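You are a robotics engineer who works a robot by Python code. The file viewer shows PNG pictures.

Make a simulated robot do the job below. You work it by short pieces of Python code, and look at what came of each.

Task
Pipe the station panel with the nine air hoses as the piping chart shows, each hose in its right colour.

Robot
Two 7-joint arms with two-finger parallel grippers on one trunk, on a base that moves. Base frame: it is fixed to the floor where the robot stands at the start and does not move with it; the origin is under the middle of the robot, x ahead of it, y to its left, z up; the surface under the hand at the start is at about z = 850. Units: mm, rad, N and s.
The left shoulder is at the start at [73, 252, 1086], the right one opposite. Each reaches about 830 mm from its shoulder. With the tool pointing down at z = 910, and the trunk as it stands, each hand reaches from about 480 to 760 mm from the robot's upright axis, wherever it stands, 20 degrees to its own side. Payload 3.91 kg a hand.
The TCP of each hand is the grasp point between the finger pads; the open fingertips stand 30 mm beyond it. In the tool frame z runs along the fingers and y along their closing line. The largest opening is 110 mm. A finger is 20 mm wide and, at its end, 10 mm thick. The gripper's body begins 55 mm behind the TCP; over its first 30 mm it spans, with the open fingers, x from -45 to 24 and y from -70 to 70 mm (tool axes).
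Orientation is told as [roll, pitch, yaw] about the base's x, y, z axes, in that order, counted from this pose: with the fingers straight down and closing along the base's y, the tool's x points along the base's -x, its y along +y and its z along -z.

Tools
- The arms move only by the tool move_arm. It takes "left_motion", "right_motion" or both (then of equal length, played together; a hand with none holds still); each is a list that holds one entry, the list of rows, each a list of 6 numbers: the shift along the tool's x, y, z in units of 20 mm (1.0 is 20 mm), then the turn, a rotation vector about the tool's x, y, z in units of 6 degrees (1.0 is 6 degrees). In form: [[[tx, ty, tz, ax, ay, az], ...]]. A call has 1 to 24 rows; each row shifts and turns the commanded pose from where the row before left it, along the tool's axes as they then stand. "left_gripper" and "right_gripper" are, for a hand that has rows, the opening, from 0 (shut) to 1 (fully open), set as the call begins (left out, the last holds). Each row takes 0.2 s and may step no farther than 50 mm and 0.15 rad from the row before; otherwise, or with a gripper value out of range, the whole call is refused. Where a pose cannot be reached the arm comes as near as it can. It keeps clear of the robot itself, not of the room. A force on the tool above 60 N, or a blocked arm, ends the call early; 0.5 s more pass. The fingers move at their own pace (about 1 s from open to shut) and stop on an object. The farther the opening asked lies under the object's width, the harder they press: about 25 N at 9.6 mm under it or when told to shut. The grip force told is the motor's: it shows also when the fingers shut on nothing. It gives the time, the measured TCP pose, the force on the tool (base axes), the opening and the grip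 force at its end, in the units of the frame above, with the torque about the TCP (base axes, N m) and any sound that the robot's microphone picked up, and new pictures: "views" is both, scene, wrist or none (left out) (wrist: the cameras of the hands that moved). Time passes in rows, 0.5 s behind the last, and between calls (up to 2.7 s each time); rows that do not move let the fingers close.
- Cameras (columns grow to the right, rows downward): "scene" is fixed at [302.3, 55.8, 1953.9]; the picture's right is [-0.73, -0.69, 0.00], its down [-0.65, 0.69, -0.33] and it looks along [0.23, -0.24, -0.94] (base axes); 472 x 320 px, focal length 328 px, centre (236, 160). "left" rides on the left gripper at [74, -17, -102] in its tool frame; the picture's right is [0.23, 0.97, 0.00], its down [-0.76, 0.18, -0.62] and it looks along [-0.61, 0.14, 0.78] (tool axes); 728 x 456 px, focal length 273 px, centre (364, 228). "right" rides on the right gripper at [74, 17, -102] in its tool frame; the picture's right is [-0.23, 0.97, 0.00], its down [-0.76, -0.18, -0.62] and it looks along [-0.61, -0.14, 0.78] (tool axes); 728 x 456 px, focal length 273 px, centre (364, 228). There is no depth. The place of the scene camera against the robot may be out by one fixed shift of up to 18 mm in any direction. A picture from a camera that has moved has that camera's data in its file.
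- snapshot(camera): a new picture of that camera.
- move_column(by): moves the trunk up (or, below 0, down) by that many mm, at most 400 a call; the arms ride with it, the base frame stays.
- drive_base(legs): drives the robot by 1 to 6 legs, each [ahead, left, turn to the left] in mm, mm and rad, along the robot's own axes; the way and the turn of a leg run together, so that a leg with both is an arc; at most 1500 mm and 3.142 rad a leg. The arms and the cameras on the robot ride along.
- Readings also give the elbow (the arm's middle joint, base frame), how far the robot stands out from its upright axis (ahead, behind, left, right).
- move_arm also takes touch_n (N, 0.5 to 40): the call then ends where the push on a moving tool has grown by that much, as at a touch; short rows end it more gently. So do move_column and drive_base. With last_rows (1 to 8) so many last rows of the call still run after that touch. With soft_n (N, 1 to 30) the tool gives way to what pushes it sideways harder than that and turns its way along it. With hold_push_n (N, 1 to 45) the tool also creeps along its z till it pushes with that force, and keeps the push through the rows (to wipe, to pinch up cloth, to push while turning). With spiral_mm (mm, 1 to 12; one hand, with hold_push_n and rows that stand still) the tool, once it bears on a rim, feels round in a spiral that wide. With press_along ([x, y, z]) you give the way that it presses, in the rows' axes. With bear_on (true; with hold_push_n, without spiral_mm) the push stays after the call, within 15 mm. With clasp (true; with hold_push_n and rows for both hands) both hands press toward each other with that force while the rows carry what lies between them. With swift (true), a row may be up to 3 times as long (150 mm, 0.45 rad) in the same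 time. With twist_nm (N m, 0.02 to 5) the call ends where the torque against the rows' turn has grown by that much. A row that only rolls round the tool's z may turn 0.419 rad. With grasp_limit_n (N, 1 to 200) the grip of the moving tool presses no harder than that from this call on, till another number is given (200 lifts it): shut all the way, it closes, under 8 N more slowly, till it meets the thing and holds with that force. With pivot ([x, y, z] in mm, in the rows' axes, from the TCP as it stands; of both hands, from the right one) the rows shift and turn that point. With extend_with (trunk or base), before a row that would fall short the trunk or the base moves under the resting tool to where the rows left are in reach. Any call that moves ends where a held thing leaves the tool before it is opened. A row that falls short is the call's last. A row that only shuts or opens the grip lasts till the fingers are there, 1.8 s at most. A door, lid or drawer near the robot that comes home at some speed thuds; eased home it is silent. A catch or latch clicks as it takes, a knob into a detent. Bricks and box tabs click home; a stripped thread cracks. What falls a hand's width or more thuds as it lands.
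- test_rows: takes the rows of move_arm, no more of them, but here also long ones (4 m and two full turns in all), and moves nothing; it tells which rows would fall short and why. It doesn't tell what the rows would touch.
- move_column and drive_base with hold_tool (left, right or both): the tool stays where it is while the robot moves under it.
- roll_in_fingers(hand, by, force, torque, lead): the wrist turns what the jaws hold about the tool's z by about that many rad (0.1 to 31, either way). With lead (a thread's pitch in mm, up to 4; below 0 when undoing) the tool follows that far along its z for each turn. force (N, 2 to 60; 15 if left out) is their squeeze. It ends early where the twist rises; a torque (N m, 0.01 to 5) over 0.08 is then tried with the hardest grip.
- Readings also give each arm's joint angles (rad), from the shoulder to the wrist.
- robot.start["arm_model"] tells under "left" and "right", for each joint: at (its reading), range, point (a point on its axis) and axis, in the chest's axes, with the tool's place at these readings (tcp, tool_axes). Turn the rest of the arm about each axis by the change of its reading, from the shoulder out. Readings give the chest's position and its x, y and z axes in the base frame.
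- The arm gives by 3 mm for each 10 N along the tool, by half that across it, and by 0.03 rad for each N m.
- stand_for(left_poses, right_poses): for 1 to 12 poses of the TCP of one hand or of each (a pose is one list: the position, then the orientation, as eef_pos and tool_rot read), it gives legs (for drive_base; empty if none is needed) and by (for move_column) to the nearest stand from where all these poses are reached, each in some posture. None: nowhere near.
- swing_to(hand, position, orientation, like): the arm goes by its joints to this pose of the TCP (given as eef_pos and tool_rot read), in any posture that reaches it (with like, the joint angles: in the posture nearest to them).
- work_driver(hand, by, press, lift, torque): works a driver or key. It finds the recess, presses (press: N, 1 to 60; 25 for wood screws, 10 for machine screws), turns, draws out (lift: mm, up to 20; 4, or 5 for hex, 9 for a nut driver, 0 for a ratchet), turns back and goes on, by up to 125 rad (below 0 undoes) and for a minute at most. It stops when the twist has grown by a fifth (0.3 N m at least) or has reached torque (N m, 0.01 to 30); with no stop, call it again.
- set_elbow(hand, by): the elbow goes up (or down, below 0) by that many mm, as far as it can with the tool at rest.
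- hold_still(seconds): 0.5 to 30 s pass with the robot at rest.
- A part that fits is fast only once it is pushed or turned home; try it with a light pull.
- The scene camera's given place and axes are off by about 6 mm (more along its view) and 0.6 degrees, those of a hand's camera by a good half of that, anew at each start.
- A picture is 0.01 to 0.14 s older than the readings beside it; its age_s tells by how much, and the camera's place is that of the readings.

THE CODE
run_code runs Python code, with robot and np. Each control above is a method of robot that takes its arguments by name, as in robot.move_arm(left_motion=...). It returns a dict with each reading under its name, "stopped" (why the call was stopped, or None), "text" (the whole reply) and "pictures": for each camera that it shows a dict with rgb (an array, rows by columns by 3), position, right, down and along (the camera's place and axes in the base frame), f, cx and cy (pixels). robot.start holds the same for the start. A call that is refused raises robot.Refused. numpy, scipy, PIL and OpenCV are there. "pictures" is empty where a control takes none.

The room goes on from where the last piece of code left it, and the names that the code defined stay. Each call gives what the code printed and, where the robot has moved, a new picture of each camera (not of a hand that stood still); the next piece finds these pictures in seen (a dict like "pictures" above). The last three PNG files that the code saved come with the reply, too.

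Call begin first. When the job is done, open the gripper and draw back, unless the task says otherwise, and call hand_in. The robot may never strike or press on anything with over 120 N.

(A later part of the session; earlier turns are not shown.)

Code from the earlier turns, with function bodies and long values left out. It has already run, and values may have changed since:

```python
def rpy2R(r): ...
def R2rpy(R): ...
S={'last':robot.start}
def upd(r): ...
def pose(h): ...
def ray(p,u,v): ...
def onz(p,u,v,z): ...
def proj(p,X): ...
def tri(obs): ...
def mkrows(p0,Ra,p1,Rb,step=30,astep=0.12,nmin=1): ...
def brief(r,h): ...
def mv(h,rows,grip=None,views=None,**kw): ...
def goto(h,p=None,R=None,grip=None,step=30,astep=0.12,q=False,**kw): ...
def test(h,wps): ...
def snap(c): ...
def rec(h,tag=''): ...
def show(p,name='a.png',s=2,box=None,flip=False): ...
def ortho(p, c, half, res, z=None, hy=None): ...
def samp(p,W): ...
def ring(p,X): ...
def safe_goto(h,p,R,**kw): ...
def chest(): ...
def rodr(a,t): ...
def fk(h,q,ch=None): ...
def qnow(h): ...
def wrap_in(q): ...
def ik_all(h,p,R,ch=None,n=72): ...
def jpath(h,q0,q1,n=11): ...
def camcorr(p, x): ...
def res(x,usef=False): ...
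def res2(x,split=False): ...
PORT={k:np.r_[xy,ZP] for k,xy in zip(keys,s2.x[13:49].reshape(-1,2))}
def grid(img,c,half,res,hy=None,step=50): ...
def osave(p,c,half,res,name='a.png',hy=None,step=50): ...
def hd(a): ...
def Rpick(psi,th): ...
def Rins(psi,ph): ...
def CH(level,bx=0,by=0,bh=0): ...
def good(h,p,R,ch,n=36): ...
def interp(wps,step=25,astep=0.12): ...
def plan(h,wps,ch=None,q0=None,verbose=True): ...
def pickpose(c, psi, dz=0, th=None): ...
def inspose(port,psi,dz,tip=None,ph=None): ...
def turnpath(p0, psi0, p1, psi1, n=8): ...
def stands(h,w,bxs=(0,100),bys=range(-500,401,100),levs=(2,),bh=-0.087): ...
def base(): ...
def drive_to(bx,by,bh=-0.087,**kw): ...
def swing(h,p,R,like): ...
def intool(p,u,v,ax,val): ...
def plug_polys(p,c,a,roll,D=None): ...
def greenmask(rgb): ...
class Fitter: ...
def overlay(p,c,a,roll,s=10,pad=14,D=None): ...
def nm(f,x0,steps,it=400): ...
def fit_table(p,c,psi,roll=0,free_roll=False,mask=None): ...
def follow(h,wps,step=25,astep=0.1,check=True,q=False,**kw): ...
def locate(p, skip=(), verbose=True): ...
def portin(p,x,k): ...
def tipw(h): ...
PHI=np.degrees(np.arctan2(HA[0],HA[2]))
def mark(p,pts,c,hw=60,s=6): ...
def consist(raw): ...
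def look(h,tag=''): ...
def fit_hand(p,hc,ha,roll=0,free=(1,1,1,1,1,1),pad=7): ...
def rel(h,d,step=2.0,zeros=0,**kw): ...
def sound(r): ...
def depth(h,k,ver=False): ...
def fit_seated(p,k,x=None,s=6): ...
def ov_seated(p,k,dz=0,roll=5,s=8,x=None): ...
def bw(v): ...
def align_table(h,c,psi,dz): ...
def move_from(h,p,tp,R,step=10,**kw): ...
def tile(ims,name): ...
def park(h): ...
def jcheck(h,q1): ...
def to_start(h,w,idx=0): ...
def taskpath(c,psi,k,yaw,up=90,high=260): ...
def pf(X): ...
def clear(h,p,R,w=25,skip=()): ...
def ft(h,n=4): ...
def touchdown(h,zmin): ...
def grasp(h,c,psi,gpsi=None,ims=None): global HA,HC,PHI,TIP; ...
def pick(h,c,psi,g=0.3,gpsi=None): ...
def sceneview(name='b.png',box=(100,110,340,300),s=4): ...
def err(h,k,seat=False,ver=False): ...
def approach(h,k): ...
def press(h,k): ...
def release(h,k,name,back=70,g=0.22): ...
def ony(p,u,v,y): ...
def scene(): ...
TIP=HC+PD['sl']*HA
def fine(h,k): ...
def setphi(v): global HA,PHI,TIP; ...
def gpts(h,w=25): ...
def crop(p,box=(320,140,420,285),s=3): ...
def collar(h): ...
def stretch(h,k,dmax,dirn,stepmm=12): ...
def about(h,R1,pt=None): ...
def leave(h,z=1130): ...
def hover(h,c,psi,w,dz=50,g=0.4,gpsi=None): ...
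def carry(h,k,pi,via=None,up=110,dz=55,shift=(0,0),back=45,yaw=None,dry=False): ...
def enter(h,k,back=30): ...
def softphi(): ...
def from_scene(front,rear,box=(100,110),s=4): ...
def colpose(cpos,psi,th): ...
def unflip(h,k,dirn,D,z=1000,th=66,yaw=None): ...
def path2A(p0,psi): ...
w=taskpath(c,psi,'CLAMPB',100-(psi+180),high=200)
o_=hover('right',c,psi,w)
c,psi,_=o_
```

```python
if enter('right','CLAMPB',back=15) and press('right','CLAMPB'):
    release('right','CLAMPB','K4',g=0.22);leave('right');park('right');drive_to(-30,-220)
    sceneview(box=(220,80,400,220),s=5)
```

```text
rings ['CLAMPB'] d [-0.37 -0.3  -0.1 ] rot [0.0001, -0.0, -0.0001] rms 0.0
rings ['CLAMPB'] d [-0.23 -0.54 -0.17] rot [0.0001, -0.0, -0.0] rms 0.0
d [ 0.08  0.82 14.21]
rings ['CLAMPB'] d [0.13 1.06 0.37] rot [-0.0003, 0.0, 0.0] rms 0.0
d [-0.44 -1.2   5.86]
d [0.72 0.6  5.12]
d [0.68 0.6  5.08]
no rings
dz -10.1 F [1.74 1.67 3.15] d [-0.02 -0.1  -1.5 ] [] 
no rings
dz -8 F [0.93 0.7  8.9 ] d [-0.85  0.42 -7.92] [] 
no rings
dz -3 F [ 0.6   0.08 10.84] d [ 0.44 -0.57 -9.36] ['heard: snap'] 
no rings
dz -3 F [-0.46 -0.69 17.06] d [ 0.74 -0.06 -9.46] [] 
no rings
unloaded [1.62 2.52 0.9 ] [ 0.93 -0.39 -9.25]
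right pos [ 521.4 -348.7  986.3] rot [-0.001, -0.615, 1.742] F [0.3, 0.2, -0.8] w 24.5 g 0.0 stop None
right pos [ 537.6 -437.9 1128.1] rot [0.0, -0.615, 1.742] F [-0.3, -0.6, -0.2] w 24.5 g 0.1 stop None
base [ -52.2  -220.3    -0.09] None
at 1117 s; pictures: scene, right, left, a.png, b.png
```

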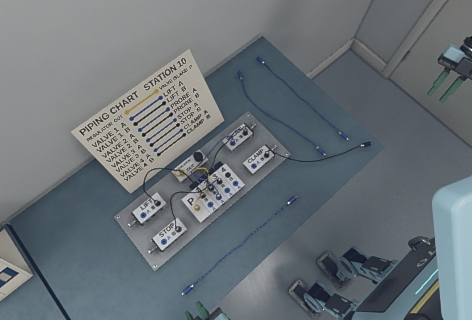

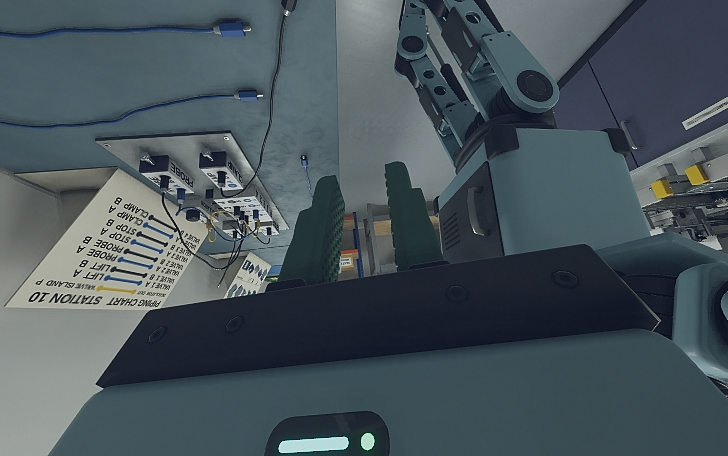

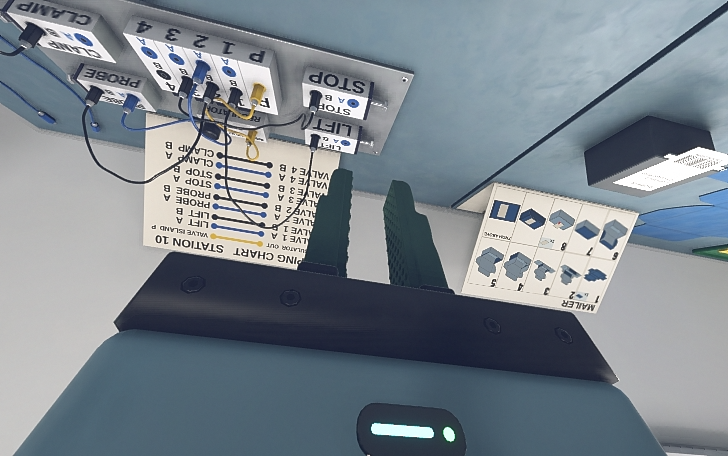

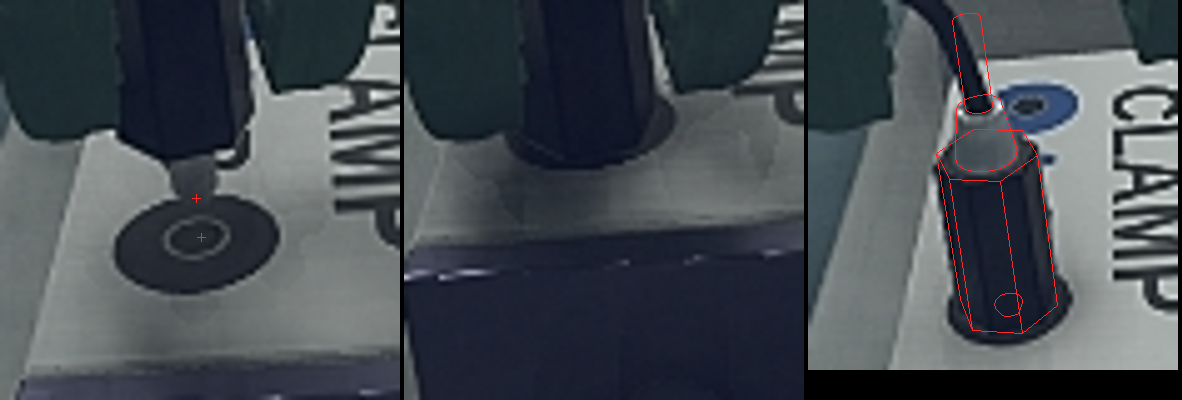

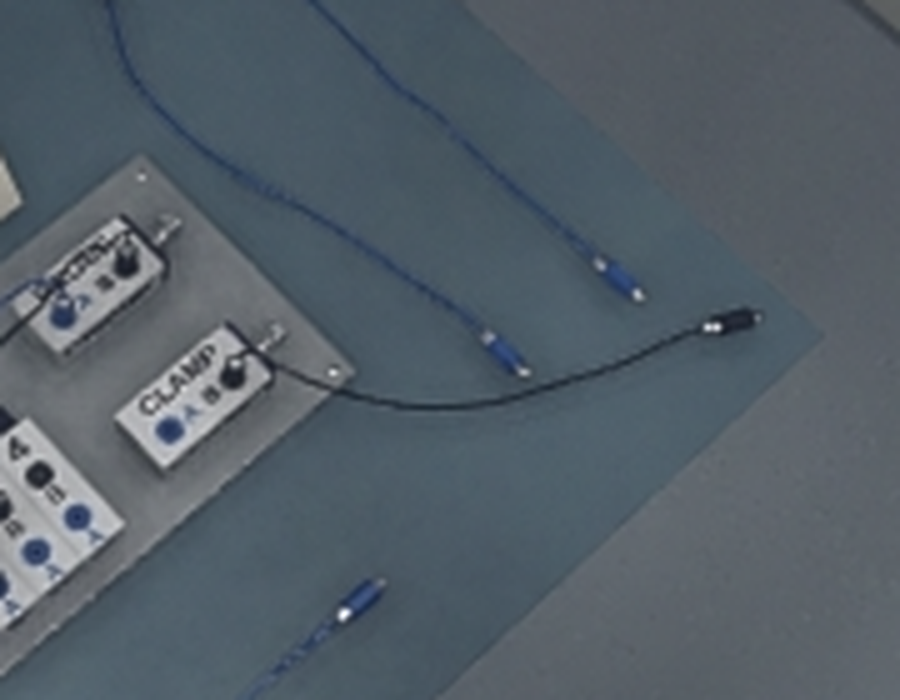

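```python
c,psi=from_scene((753,319),(704,327),box=(220,80),s=5);c=c+[4,3];print(c,psi)
def path4B(p0,psi):
    return turnpath(p0,psi,np.array([330,-440,1040.]),-15)+[(np.array([330,-260,1060.]),Rins(10,35)),(np.array([410,-130,1050.]),Rins(-10,35)),inspose(PORT['4B']-hd(-6)*60,-6,55,TIP,PHI)]
w=[pickpose(c,psi,220),pickpose(c,psi)]+path4B(pickpose(c,psi,90)[0]+[20,30,0],psi)+[inspose(PORT['4B'],-6,-9)]
res_={h:stands(h,w,bxs=(-100,-50,0,50),bys=range(-800,101,50))[:3] for h in('left',)};print(res_)
b=res_['left'][0];drive_to(b[2],b[3])
o_=hover('left',c,psi,w)
```

```text
[ 277.12 -591.56] -126.81440351822414
{'left': [(np.float64(0.3), 2, -100, -600, [1.4, 0.6, -1.3, 1.4, 2.3, -1.4, 1.8]), (np.float64(0.27), 2, -100, -550, [1.4, 0.5, -1.3, 1.4, 2.2, -1.4, 1.8]), (np.float64(0.27), 2, -100, -450, [1.5, 0.2, -1.4, 1.2, 2.2, -1.3, 1.9])]}
base [-147.9  -605.7    -0.09] None
0.3 [ 1.42  0.58 -1.32  1.4   2.28 -1.42  1.75] -> [ 1.2   0.71 -1.05  0.62  1.33 -0.79 -0.23]
lowest on way 1078.0
left pos [ 298.6 -562.1 1103.9] rot [-0.018, 0.953, 0.917] F [0.0, -0.9, -0.5] w 20.8 g 0.1 stop None
[ 1.45  0.59 -1.34  1.41  2.29 -1.41  1.76]
[ 280.67 -590.84] -120.25744200058875 23.361702944128428
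at 1134 s; pictures: scene, right, left, a.png
```

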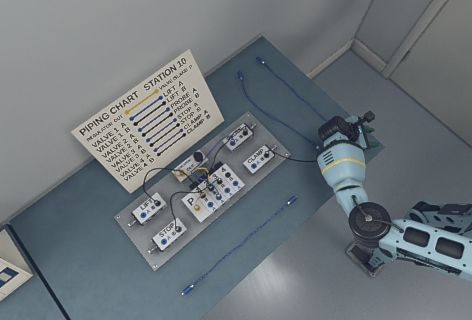

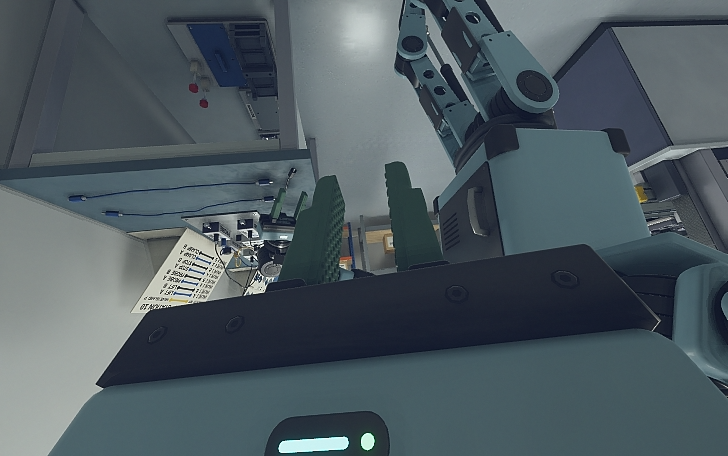

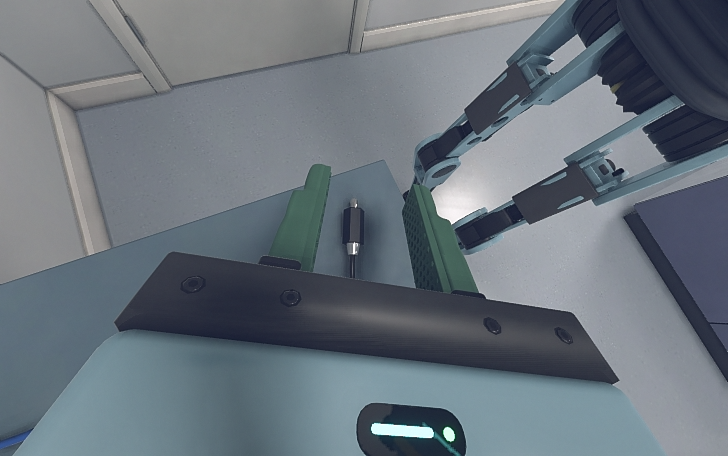

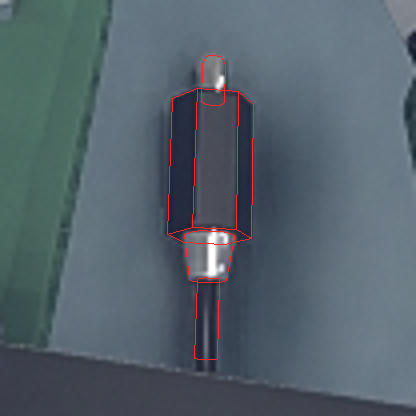

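```python
c,psi,_=o_
if pick('left',c,psi,g=0.28):
    softphi();p,R=pose('left');psi=np.degrees(np.arctan2(R[1,2],R[0,2]))
    w=path4B(np.r_[p[:2]+[25,35],965],psi);S['pi']=-6
    r=follow('left',w[:-2],touch_n=6)
    if r and not r['stopped']:
        drive_to(-80,-430,hold_tool='left');print(pose('left')[0],qnow('left'))
        follow('left',w[-2:],touch_n=6)
    p=look('left');show(p,'c.png',2,(0,0,728,300),flip=True);sceneview(box=(140,90,340,250))
```

```text
fit [ 280.75 -590.81] -120.2 23.3 {'finger': (203.4, 'plate'), 'body': (20.3, 'table'), 'cam': (129.8, 'table')}
fit [ 281.07 -591.23] -120.1 24.1
touch [0.91, 1.96, 5.14] z 875.0 hc [ 5.43  0.22 39.81] -120.1
width 14.8 24.4 HC [ 3.46 -0.31 40.26] [0.57 0.01 0.82]
in hand [ 3.53 -0.45 39.76 34.34  1.08  3.88] 32.2 None
left pos [ 332.5 -262.3 1060.6] rot [-0.002, -0.61, 0.172] F [0.5, 0.0, -0.5] w 14.7 g 25.5 stop None
base [-122.1  -429.6    -0.09] None
[ 333.6 -260.3 1060.2] [ 1.89  0.78 -1.96  2.21  0.93 -1.4   1.81]
left pos [ 479.4 -137.1  997. ] rot [0.002, -0.608, -0.108] F [-0.3, 0.1, -0.3] w 14.7 g 24.7 stop None
at 1182 s; pictures: scene, right, left, a.png, c.png, b.png
```

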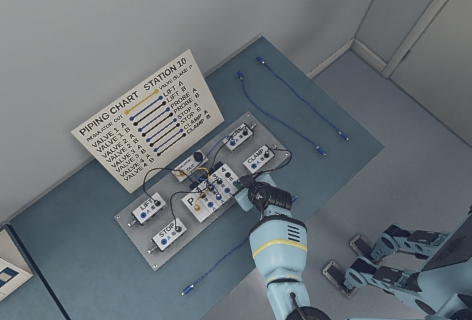

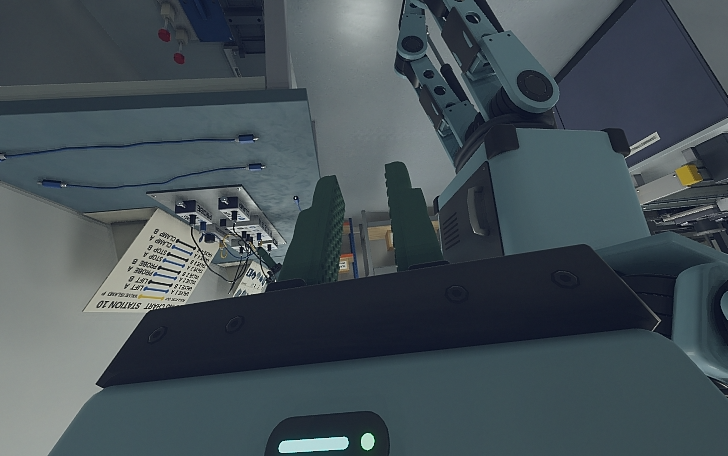

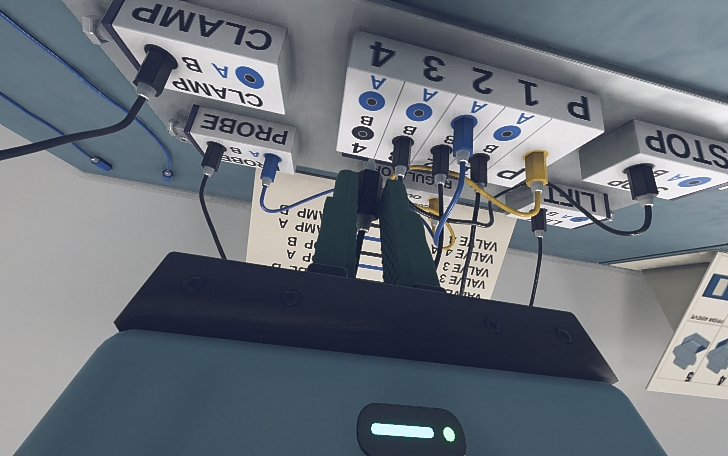

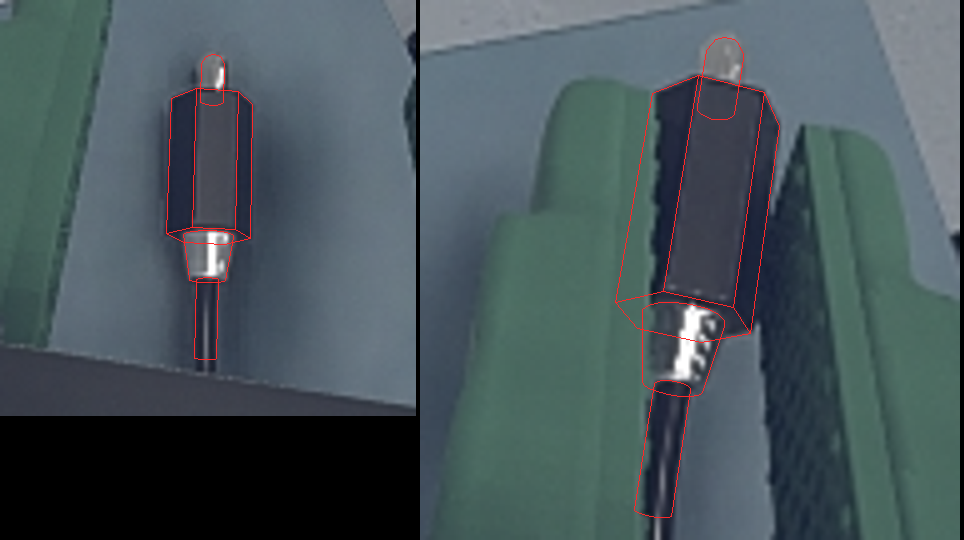

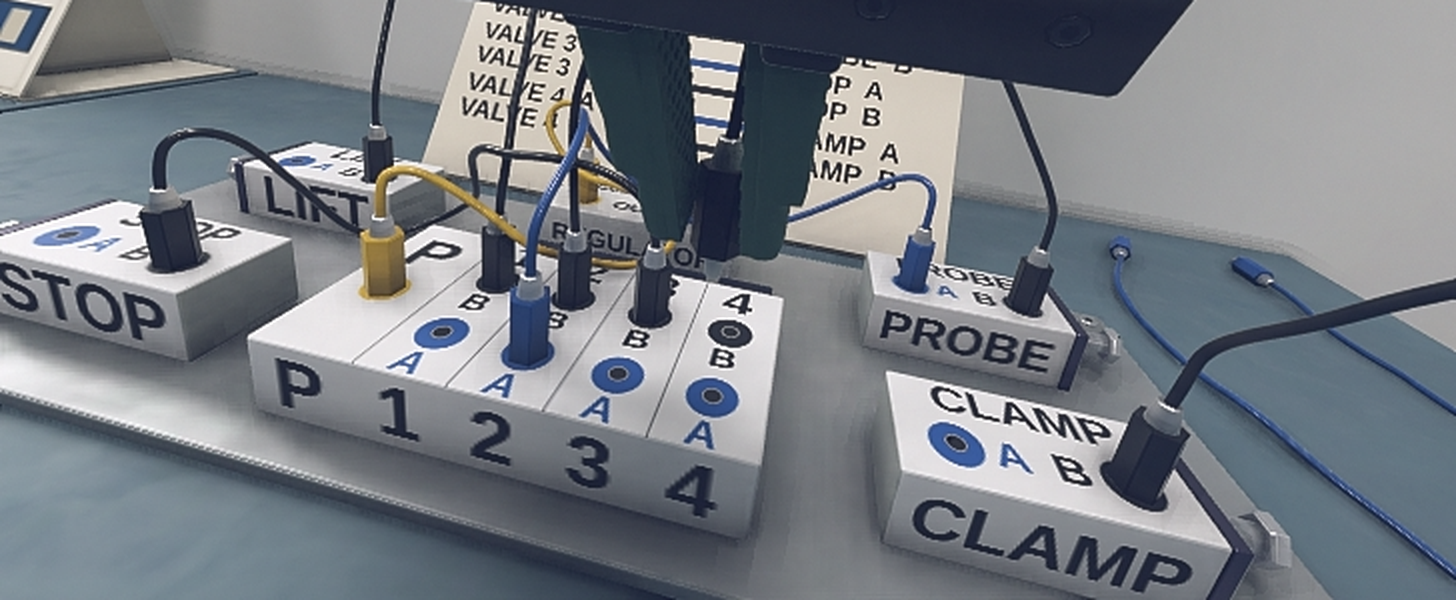

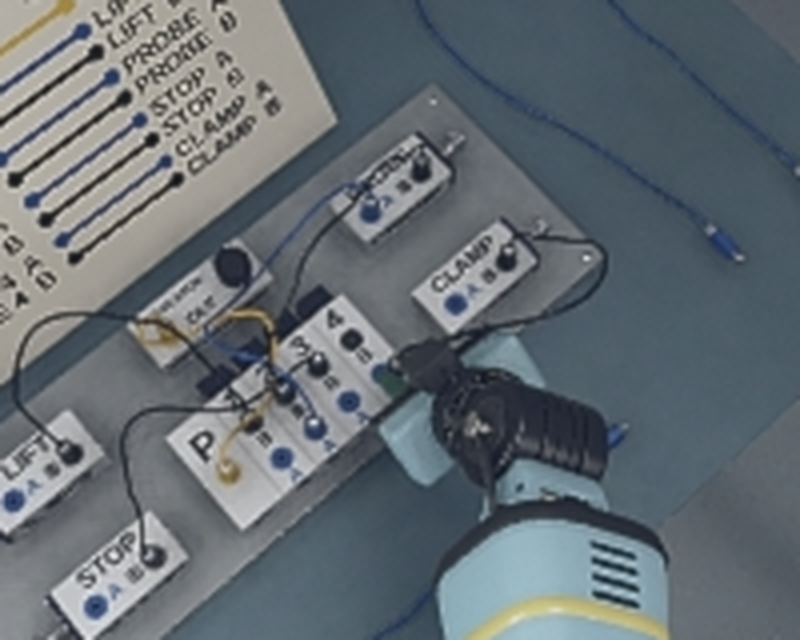

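```python
print(clear('left',*inspose(PORT['4B'],-6,-9.4,TIP,PHI),21))
if enter('left','4B',back=25) and press('left','4B'):
    release('left','4B','K4',g=0.19);leave('left')
    follow('left',[(np.array([330,-160,1130.]),Rins(-20,35))],grip=1.0)
    p=look('left');show(p,'c.png',2,(0,0,728,300),flip=True);sceneview(box=(140,90,340,250));pB=p;sB=scene()
```

```text
{'finger': (4.5, 'island'), 'body': (39.2, 'plug2A'), 'cam': (90.3, 'island')}
rings ['1A', '3A', '4B', '4A', 'CLAMPA'] d [-0.09  0.07 -0.52] rot [0.0008, -0.0002, 0.0007] rms 0.02
rings ['1A', '3A', '4B', '4A', 'CLAMPA'] d [-0.68 -0.25  0.05] rot [0.0006, -0.0004, -0.0006] rms 0.02
d [-0.05 -0.62 14.86]
rings ['1A', '3A', '4B', '4A', 'CLAMPA'] d [-1.11 -0.22  0.38] rot [0.0009, 0.0004, 0.0002] rms 0.02
d [0.09 0.32 5.42]
dz -10.4 F [ 1.41 -0.63  5.  ] d [ 0.27  0.14 -2.48] [] 
dz -8 F [-1.01 -0.34  8.14] d [ 0.28  0.16 -8.63] ['heard: snap'] 
dz -3 F [-2.77  0.48 11.68] d [ 0.32  0.16 -9.28] [] 
dz -3 F [-4.08  1.18 17.12] d [ 0.42  0.13 -9.25] [] 
unloaded [ 0.8  -1.51  1.81] [ 0.37  0.17 -9.26]
left pos [ 498.9 -142.6  983.3] rot [-0.004, -0.602, -0.098] F [0.2, 0.1, 0.9] w 20.7 g 0.1 stop None
left pos [ 408.9 -132.9 1128.4] rot [-0.003, -0.606, -0.098] F [0.6, 0.1, 0.0] w 20.7 g 0.0 stop None
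left pos [ 329.  -160.  1130.5] rot [0.002, -0.613, -0.354] F [-0.4, -0.9, 0.1] w 110.1 g 0.0 stop None
at 1218 s; pictures: scene, left, a.png, c.png, b.png
```

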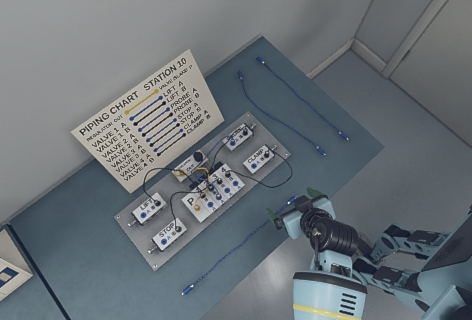

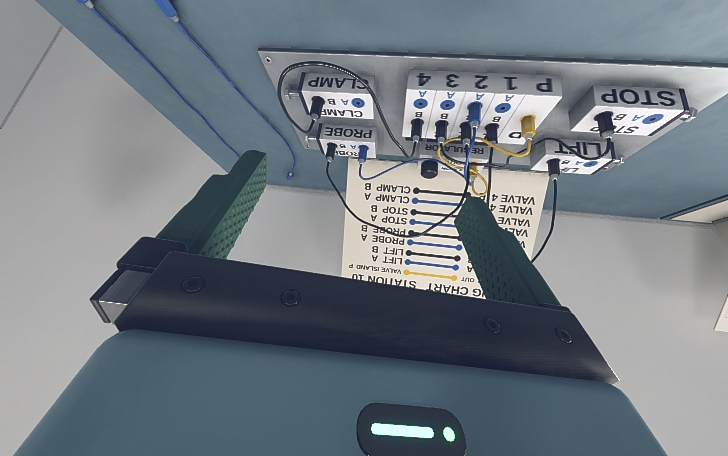

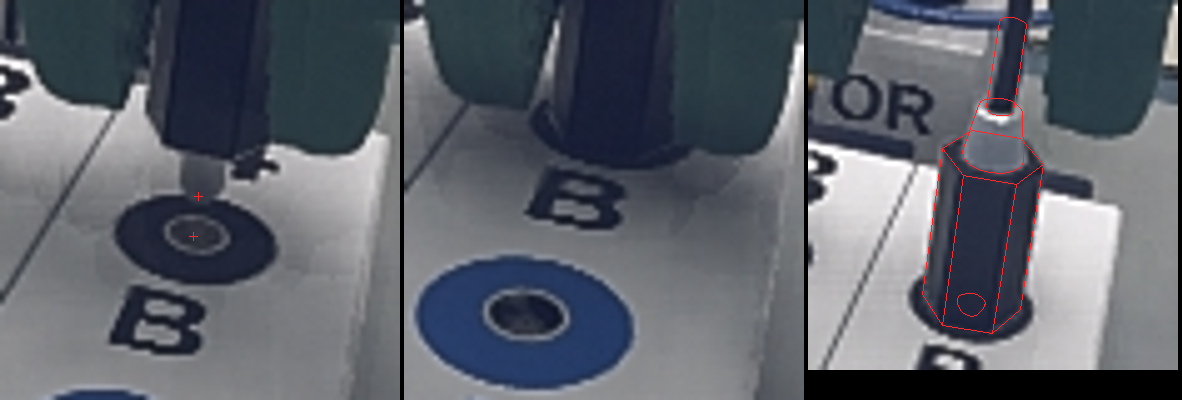

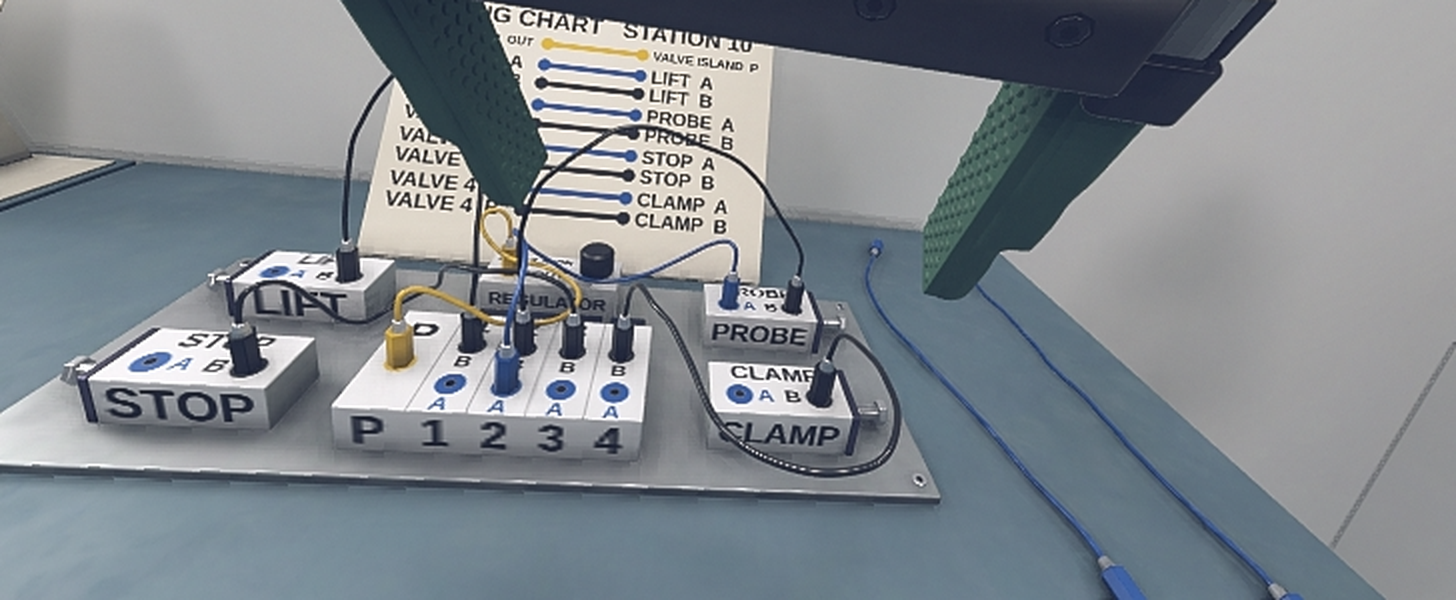

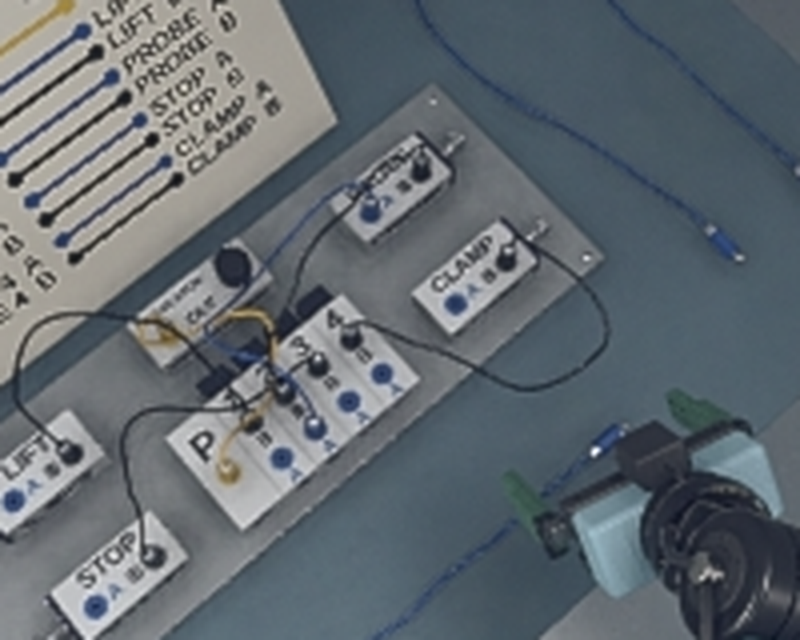

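```python
print(tri([(sB,140+525/4,90+388/4),(pB,(1456-765)/2,(600-463)/2)]))
c=[348.5,-256];psi=-95
w=taskpath(c,psi,'1A',-90,high=240)
res_=stands('left',w,bxs=(-100,-50,0),bys=range(-500,1,50))[:3];print(res_, clear('left',*pickpose(c,psi),31))
b=res_[0];drive_to(b[2],b[3])
o_=hover('left',c,psi,w)
```

```text
(array([ 418.76, -214.62,  936.04]), [array([ 1.8, -1.6]), array([ 7.6, -1. ])])
[(np.float64(0.65), 2, -100, -300, [1.4, 0.8, -1.2, 1.7, 2.1, -1.0, 2.2]), (np.float64(0.64), 2, -100, -250, [1.5, 0.7, -1.4, 1.7, 2.1, -0.9, 2.3]), (np.float64(0.64), 2, -100, -200, [1.6, 0.6, -1.6, 1.7, 2.2, -0.7, 2.3])] {'finger': (90.8, 'plate'), 'body': (20.3, 'table'), 'cam': (129.8, 'table')}
base [-127.5  -295.6    -0.09] None
0.65 [ 1.35  0.83 -1.21  1.7   2.07 -1.03  2.23] -> [ 1.24  0.77 -1.39  1.37  0.86 -0.89  0.79]
0.64 [ 1.54  0.86 -1.47  1.7  -0.91  0.91 -1.  ] -> [ 1.53  0.76 -1.87  1.37 -2.15  0.71 -2.16]
lowest on way 1086.0
left pos [ 351.3 -220.2 1120.8] rot [-0.008, 0.963, 1.476] F [0.8, -0.7, -0.7] w 110.1 g 0.1 stop None
[ 1.33  0.82 -1.17  1.71  2.05 -1.04  2.25]
[ 346.37 -255.21] -96.62602143620101 22.224848002629535
at 1233 s; pictures: scene, right, left, a.png
```

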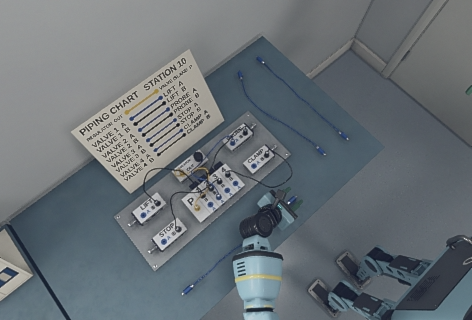

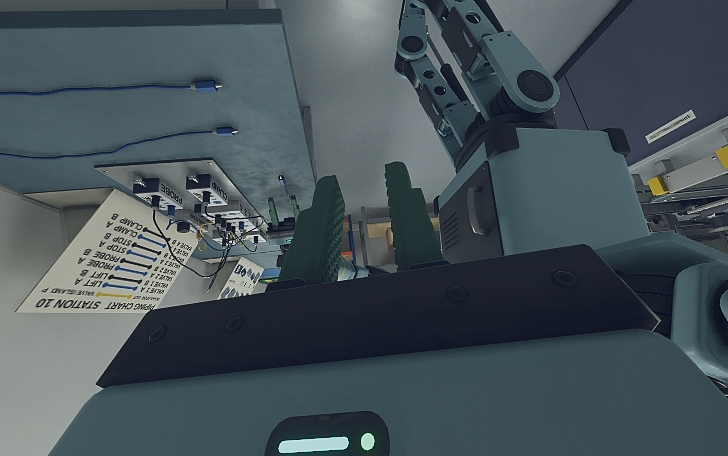

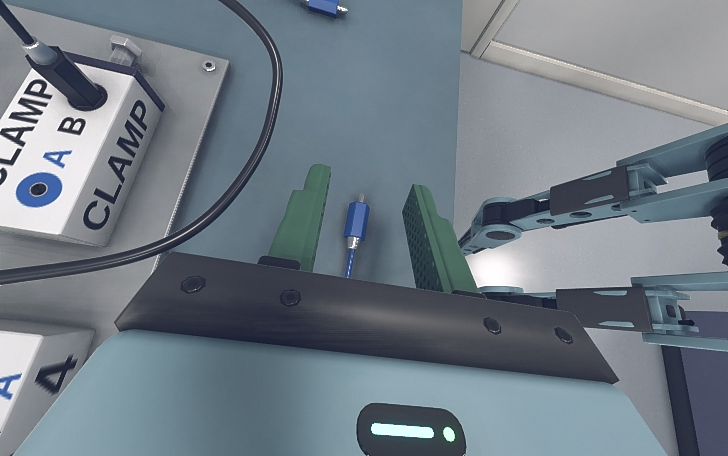

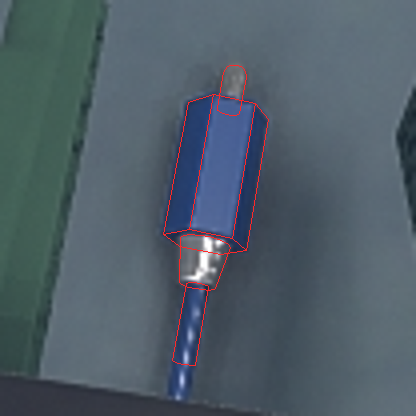

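```python
c,psi,_=o_
if pick('left',c,psi,g=0.28):
    softphi();carry('left','1A',-6,up=110,shift=(0,20),via=(-10,0,10),back=30)
    p=look('left');show(p,'c.png',2,(0,0,728,300),flip=True);sceneview()
```

```text
fit [ 346.43 -255.2 ] -96.5 22.4 {'finger': (92.0, 'plate'), 'body': (20.3, 'table'), 'cam': (129.8, 'table')}
fit [ 346.76 -254.81] -96.8 24.1
touch [-0.55, 0.45, 4.66] z 875.5 hc [ 5.06  0.24 40.5 ] -96.6
width 14.6 25.0 HC [ 4.17 -0.23 40.49] [0.58 0.01 0.82]
in hand [ 3.73 -0.33 41.14 35.22  1.11  3.8 ] 32.5 None
yaw -90 min clearance (48.3, 'plug2A') ins {'finger': (5.4, 'island'), 'body': (62.3, 'plug2A'), 'cam': (93.3, 'table')}
left pos [478.8 -32.8 994.3] rot [0.01, -0.611, -0.111] F [-0.8, -0.4, -0.3] w 14.6 g 25.3 stop None
at 1262 s; pictures: scene, left, a.png, c.png, b.png
```

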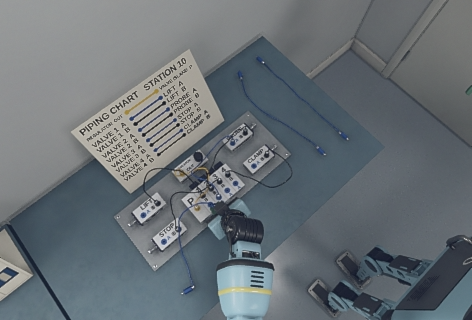

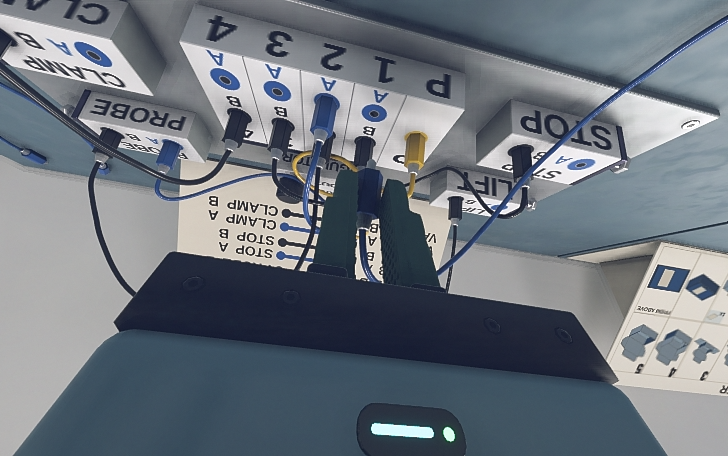

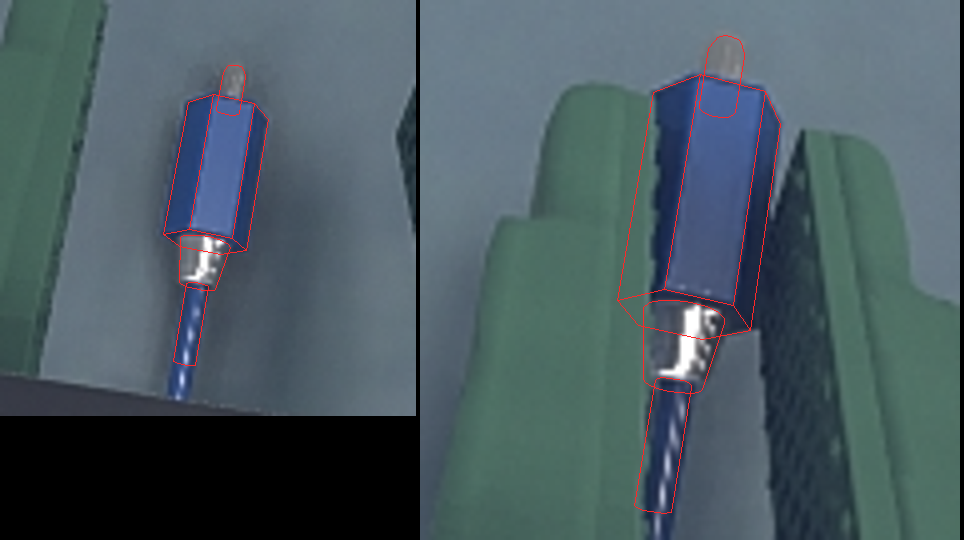

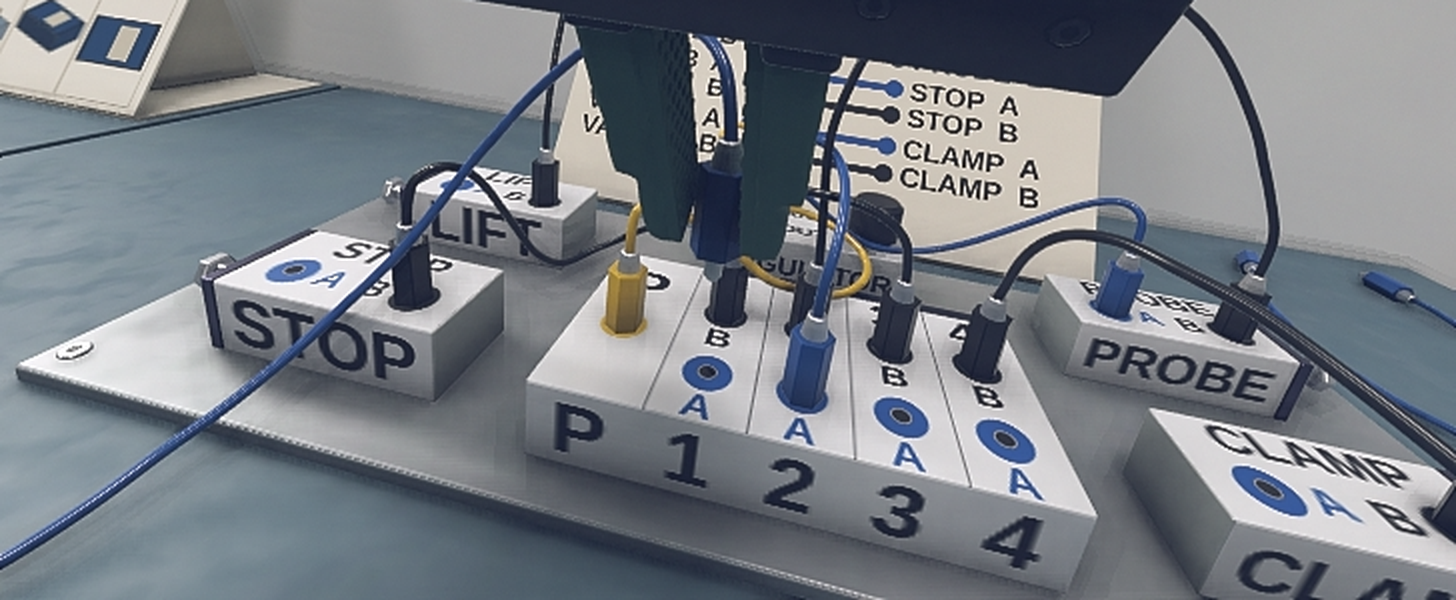

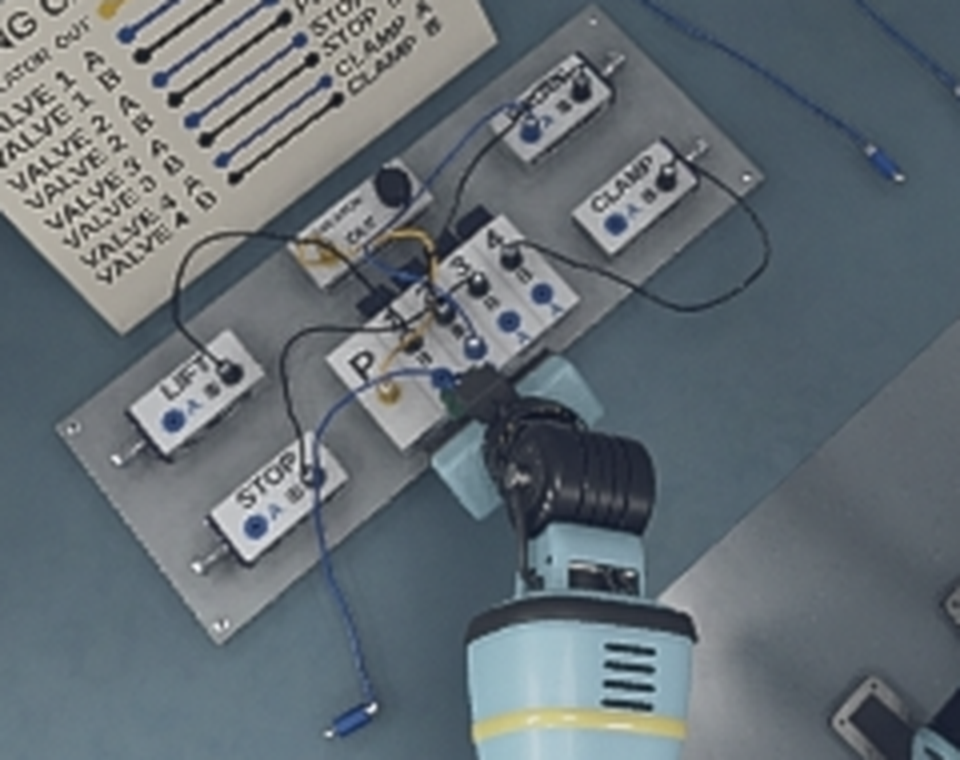

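```python
if enter('left','1A',back=20) and press('left','1A'):
    release('left','1A','B1',g=0.19);leave('left')
    sceneview()
```

```text
rings ['1A', '3A', 'STOPA', '4A', 'CLAMPA', 'LIFTA'] d [-0.88 -0.08 -0.4 ] rot [0.0008, 0.0001, -0.0003] rms 0.03
rings ['1A', '3A', 'STOPA', '4A'] d [-0.68  0.04 -0.23] rot [0.0013, -0.0003, 0.0015] rms 0.05
d [ 0.29  0.03 13.9 ]
rings ['1A', '3A', 'STOPA', '4A'] d [-0.59 -0.27  0.14] rot [0.0006, -0.0, -0.0] rms 0.01
d [-0.23 -0.55  5.63]
d [-0.19  0.82  5.53]
d [0.5  0.06 5.52]
dz -10.5 F [0.9  1.76 5.44] d [ 0.34  0.28 -2.9 ] [] 
dz -8 F [-0.3   1.97  8.23] d [ 0.41  0.26 -8.43] ['heard: snap'] 
dz -3 F [-1.3   1.96 11.86] d [ 0.4   0.28 -9.5 ] [] 
dz -3 F [-2.12  2.81 16.64] d [ 0.56  0.25 -9.52] [] 
unloaded [0.8  1.58 1.94] [ 0.5   0.26 -9.52]
left pos [468.5 -31.6 983.1] rot [0.003, -0.618, -0.109] F [0.6, 0.4, 0.0] w 20.5 g 0.0 stop None
left pos [ 379.5  -22.  1130. ] rot [0.003, -0.623, -0.109] F [0.2, -0.3, -0.2] w 20.5 g 0.1 stop None
at 1299 s; pictures: scene, left, a.png, b.png
```

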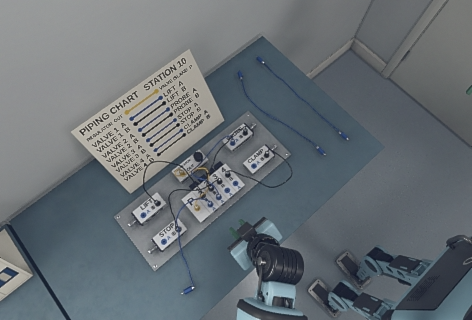

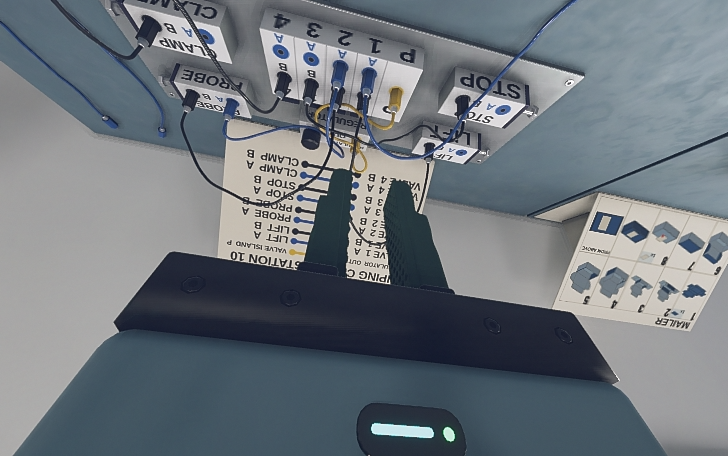

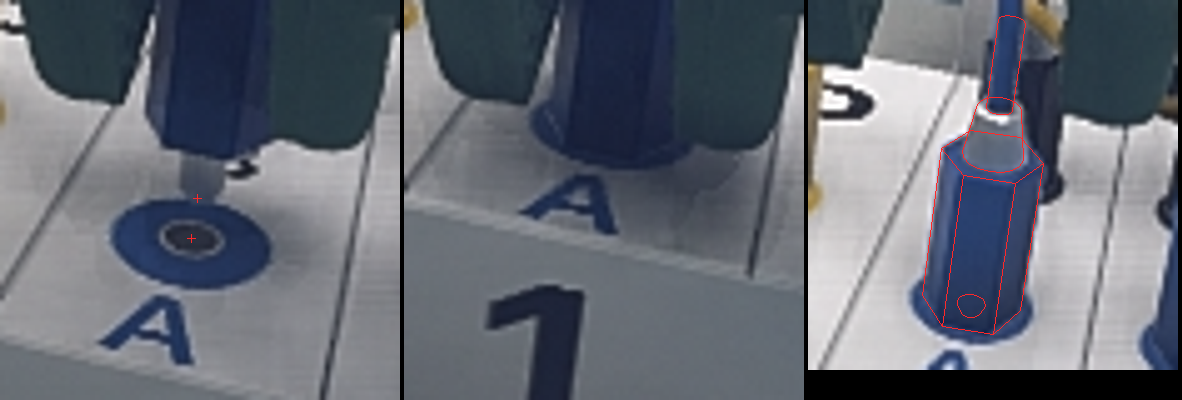

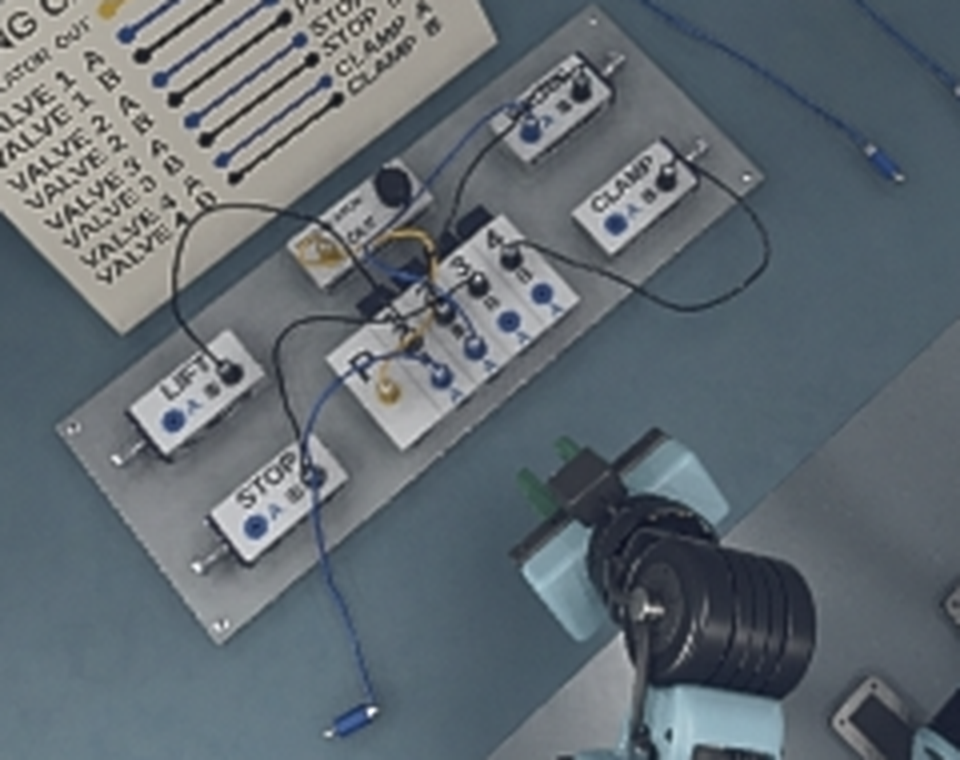

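```python
c,psi=from_scene((335,731),(377,710));print(c,psi)
cp=PORT['1A']+hd(98)*355;cp[2]=1040
def pathLA(p0,psi,pi=-60):
    p1,R1=inspose(PORT['LIFTA']-hd(pi)*50,pi,110,TIP,PHI);return turnpath(p0,psi,p1,pi-(psi-180))
w=[pickpose(c,psi,240),pickpose(c,psi),pickpose(c,psi,120),colpose(cp,98,68),colpose(cp-hd(98)*50,98,55)]+pathLA(colpose(cp-hd(98)*50,98,55)[0],98)+[inspose(PORT['LIFTA'],-60,-9)]
res_=stands('right',w,bxs=(-50,0,50),bys=range(200,601,50))[:3];print(res_,clear('right',*inspose(PORT['LIFTA'],-60,-9.4),25))
b=res_[0];park('left');drive_to(b[2],b[3])
o_=hover('right',c,psi,w)
```

```text
[400.83 213.29] 68.86708024004427
[(np.float64(0.53), 2, 0, 600, [0.1, 1.2, 0.2, 1.8, -1.0, 1.3, -1.1]), (np.float64(0.51), 2, 0, 550, [0.2, 1.3, 0.1, 2.0, -1.0, 1.2, -1.0]), (np.float64(0.48), 2, 50, 600, [-0.2, 1.1, 0.6, 2.0, 2.1, -1.5, 2.1])] {'finger': (4.9, 'LIFT'), 'body': (66.5, 'STOP'), 'cam': (85.9, 'STOProd')}
base [ 55.9  602.4   -0.09] None
0.53 [ 0.04  1.25  0.25  1.85 -0.99  1.34 -1.1 ] -> [ 1.51  0.54 -1.83  0.95 -2.16  1.15 -1.5 ]
0.53 [ 0.09  1.79 -0.26  1.85 -0.38  0.97 -1.58] -> [ 1.51  0.54 -1.83  0.95 -2.16  1.15 -1.5 ]
0.45 [ 0.04  1.25  0.25  1.85  2.15 -1.34  2.04] -> [ 1.46  0.55 -1.73  0.95  0.92 -1.18  1.62]
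0.28 [ 0.4   1.66 -0.46  1.85  2.58 -1.04  1.71] -> [ 1.46  0.55 -1.73  0.95  0.92 -1.18  1.62]
lowest on way 1098.0
right pos [ 388.1  180.3 1115.9] rot [0.004, 0.961, -1.936] F [0.4, -0.6, 0.2] w 24.5 g 0.0 stop None
[ 0.03  1.25  0.26  1.85  2.15 -1.34  2.04]
[400.43 209.26] 70.9995628212055 23.829011380663246
at 1323 s; pictures: scene, right, left, a.png
```

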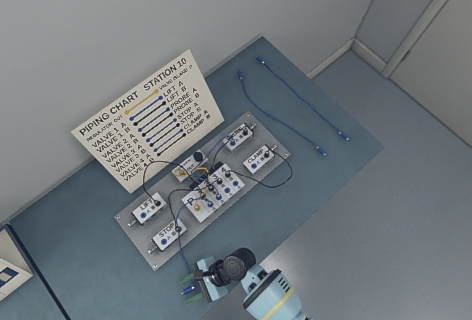

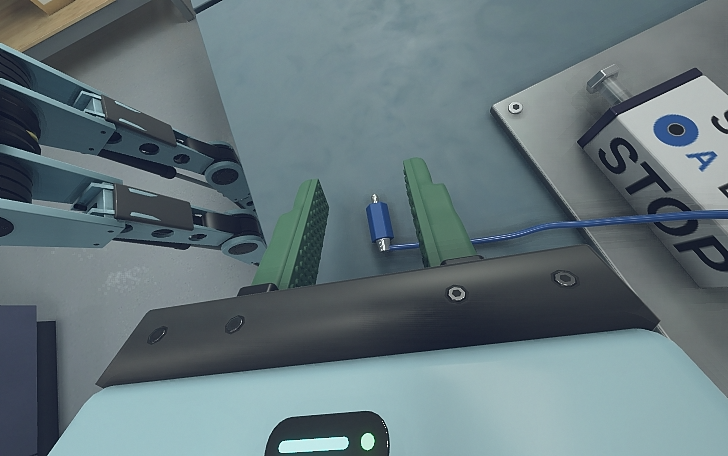

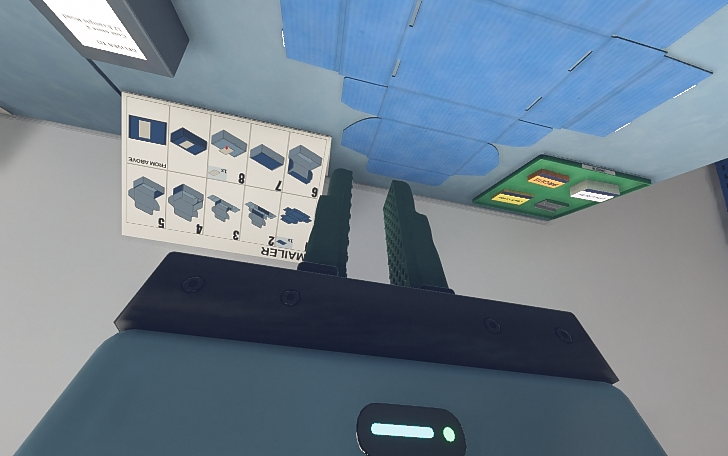

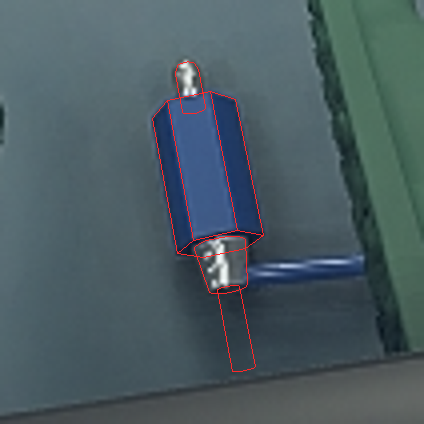

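```python
c,psi,_=o_
if pick('right',c,psi,g=0.26):
    softphi();p,R=pose('right')
    cp=PORT['1A']+hd(100)*315;cp[2]=1030
    r=follow('right',[(p+[10,10,60],Rpick(85,55)),colpose(cp,100,70)],touch_n=4)
    if r and not r['stopped']:stretch('right','1A',378,hd(100),10)
```

```text
fit [400.36 209.26] 71.1 24.4 {'finger': (87.5, 'plate'), 'body': (20.3, 'table'), 'cam': (129.8, 'table')}
fit [400.03 209.23] 71.1 25.4
touch [-1.18, 1.07, 2.94] z 875.7 hc [ 4.7   0.55 39.9 ] 70.8
width 14.7 24.4 HC [ 5.03 -0.41 39.78] [0.58 0.   0.82]
in hand [ 5.27 -0.3  38.35 32.81 -0.71 -0.72] 33.2 None
right pos [ 476.4  268.5 1047. ] rot [0.003, 1.224, -1.398] F [0.9, -0.4, -0.3] w 14.7 g 25.1 stop None
[-0.01  0.32 -0.17] None 341.0
[ 0.09  0.12 -0.26] None 350.0
[ 0.01 -0.16 -0.22] None 360.0
[ 0.02 -0.18 -0.52] None 369.0
[-0.03 -0.01 -0.05] None 377.0
at 1355 s; pictures: scene, right, a.png
```

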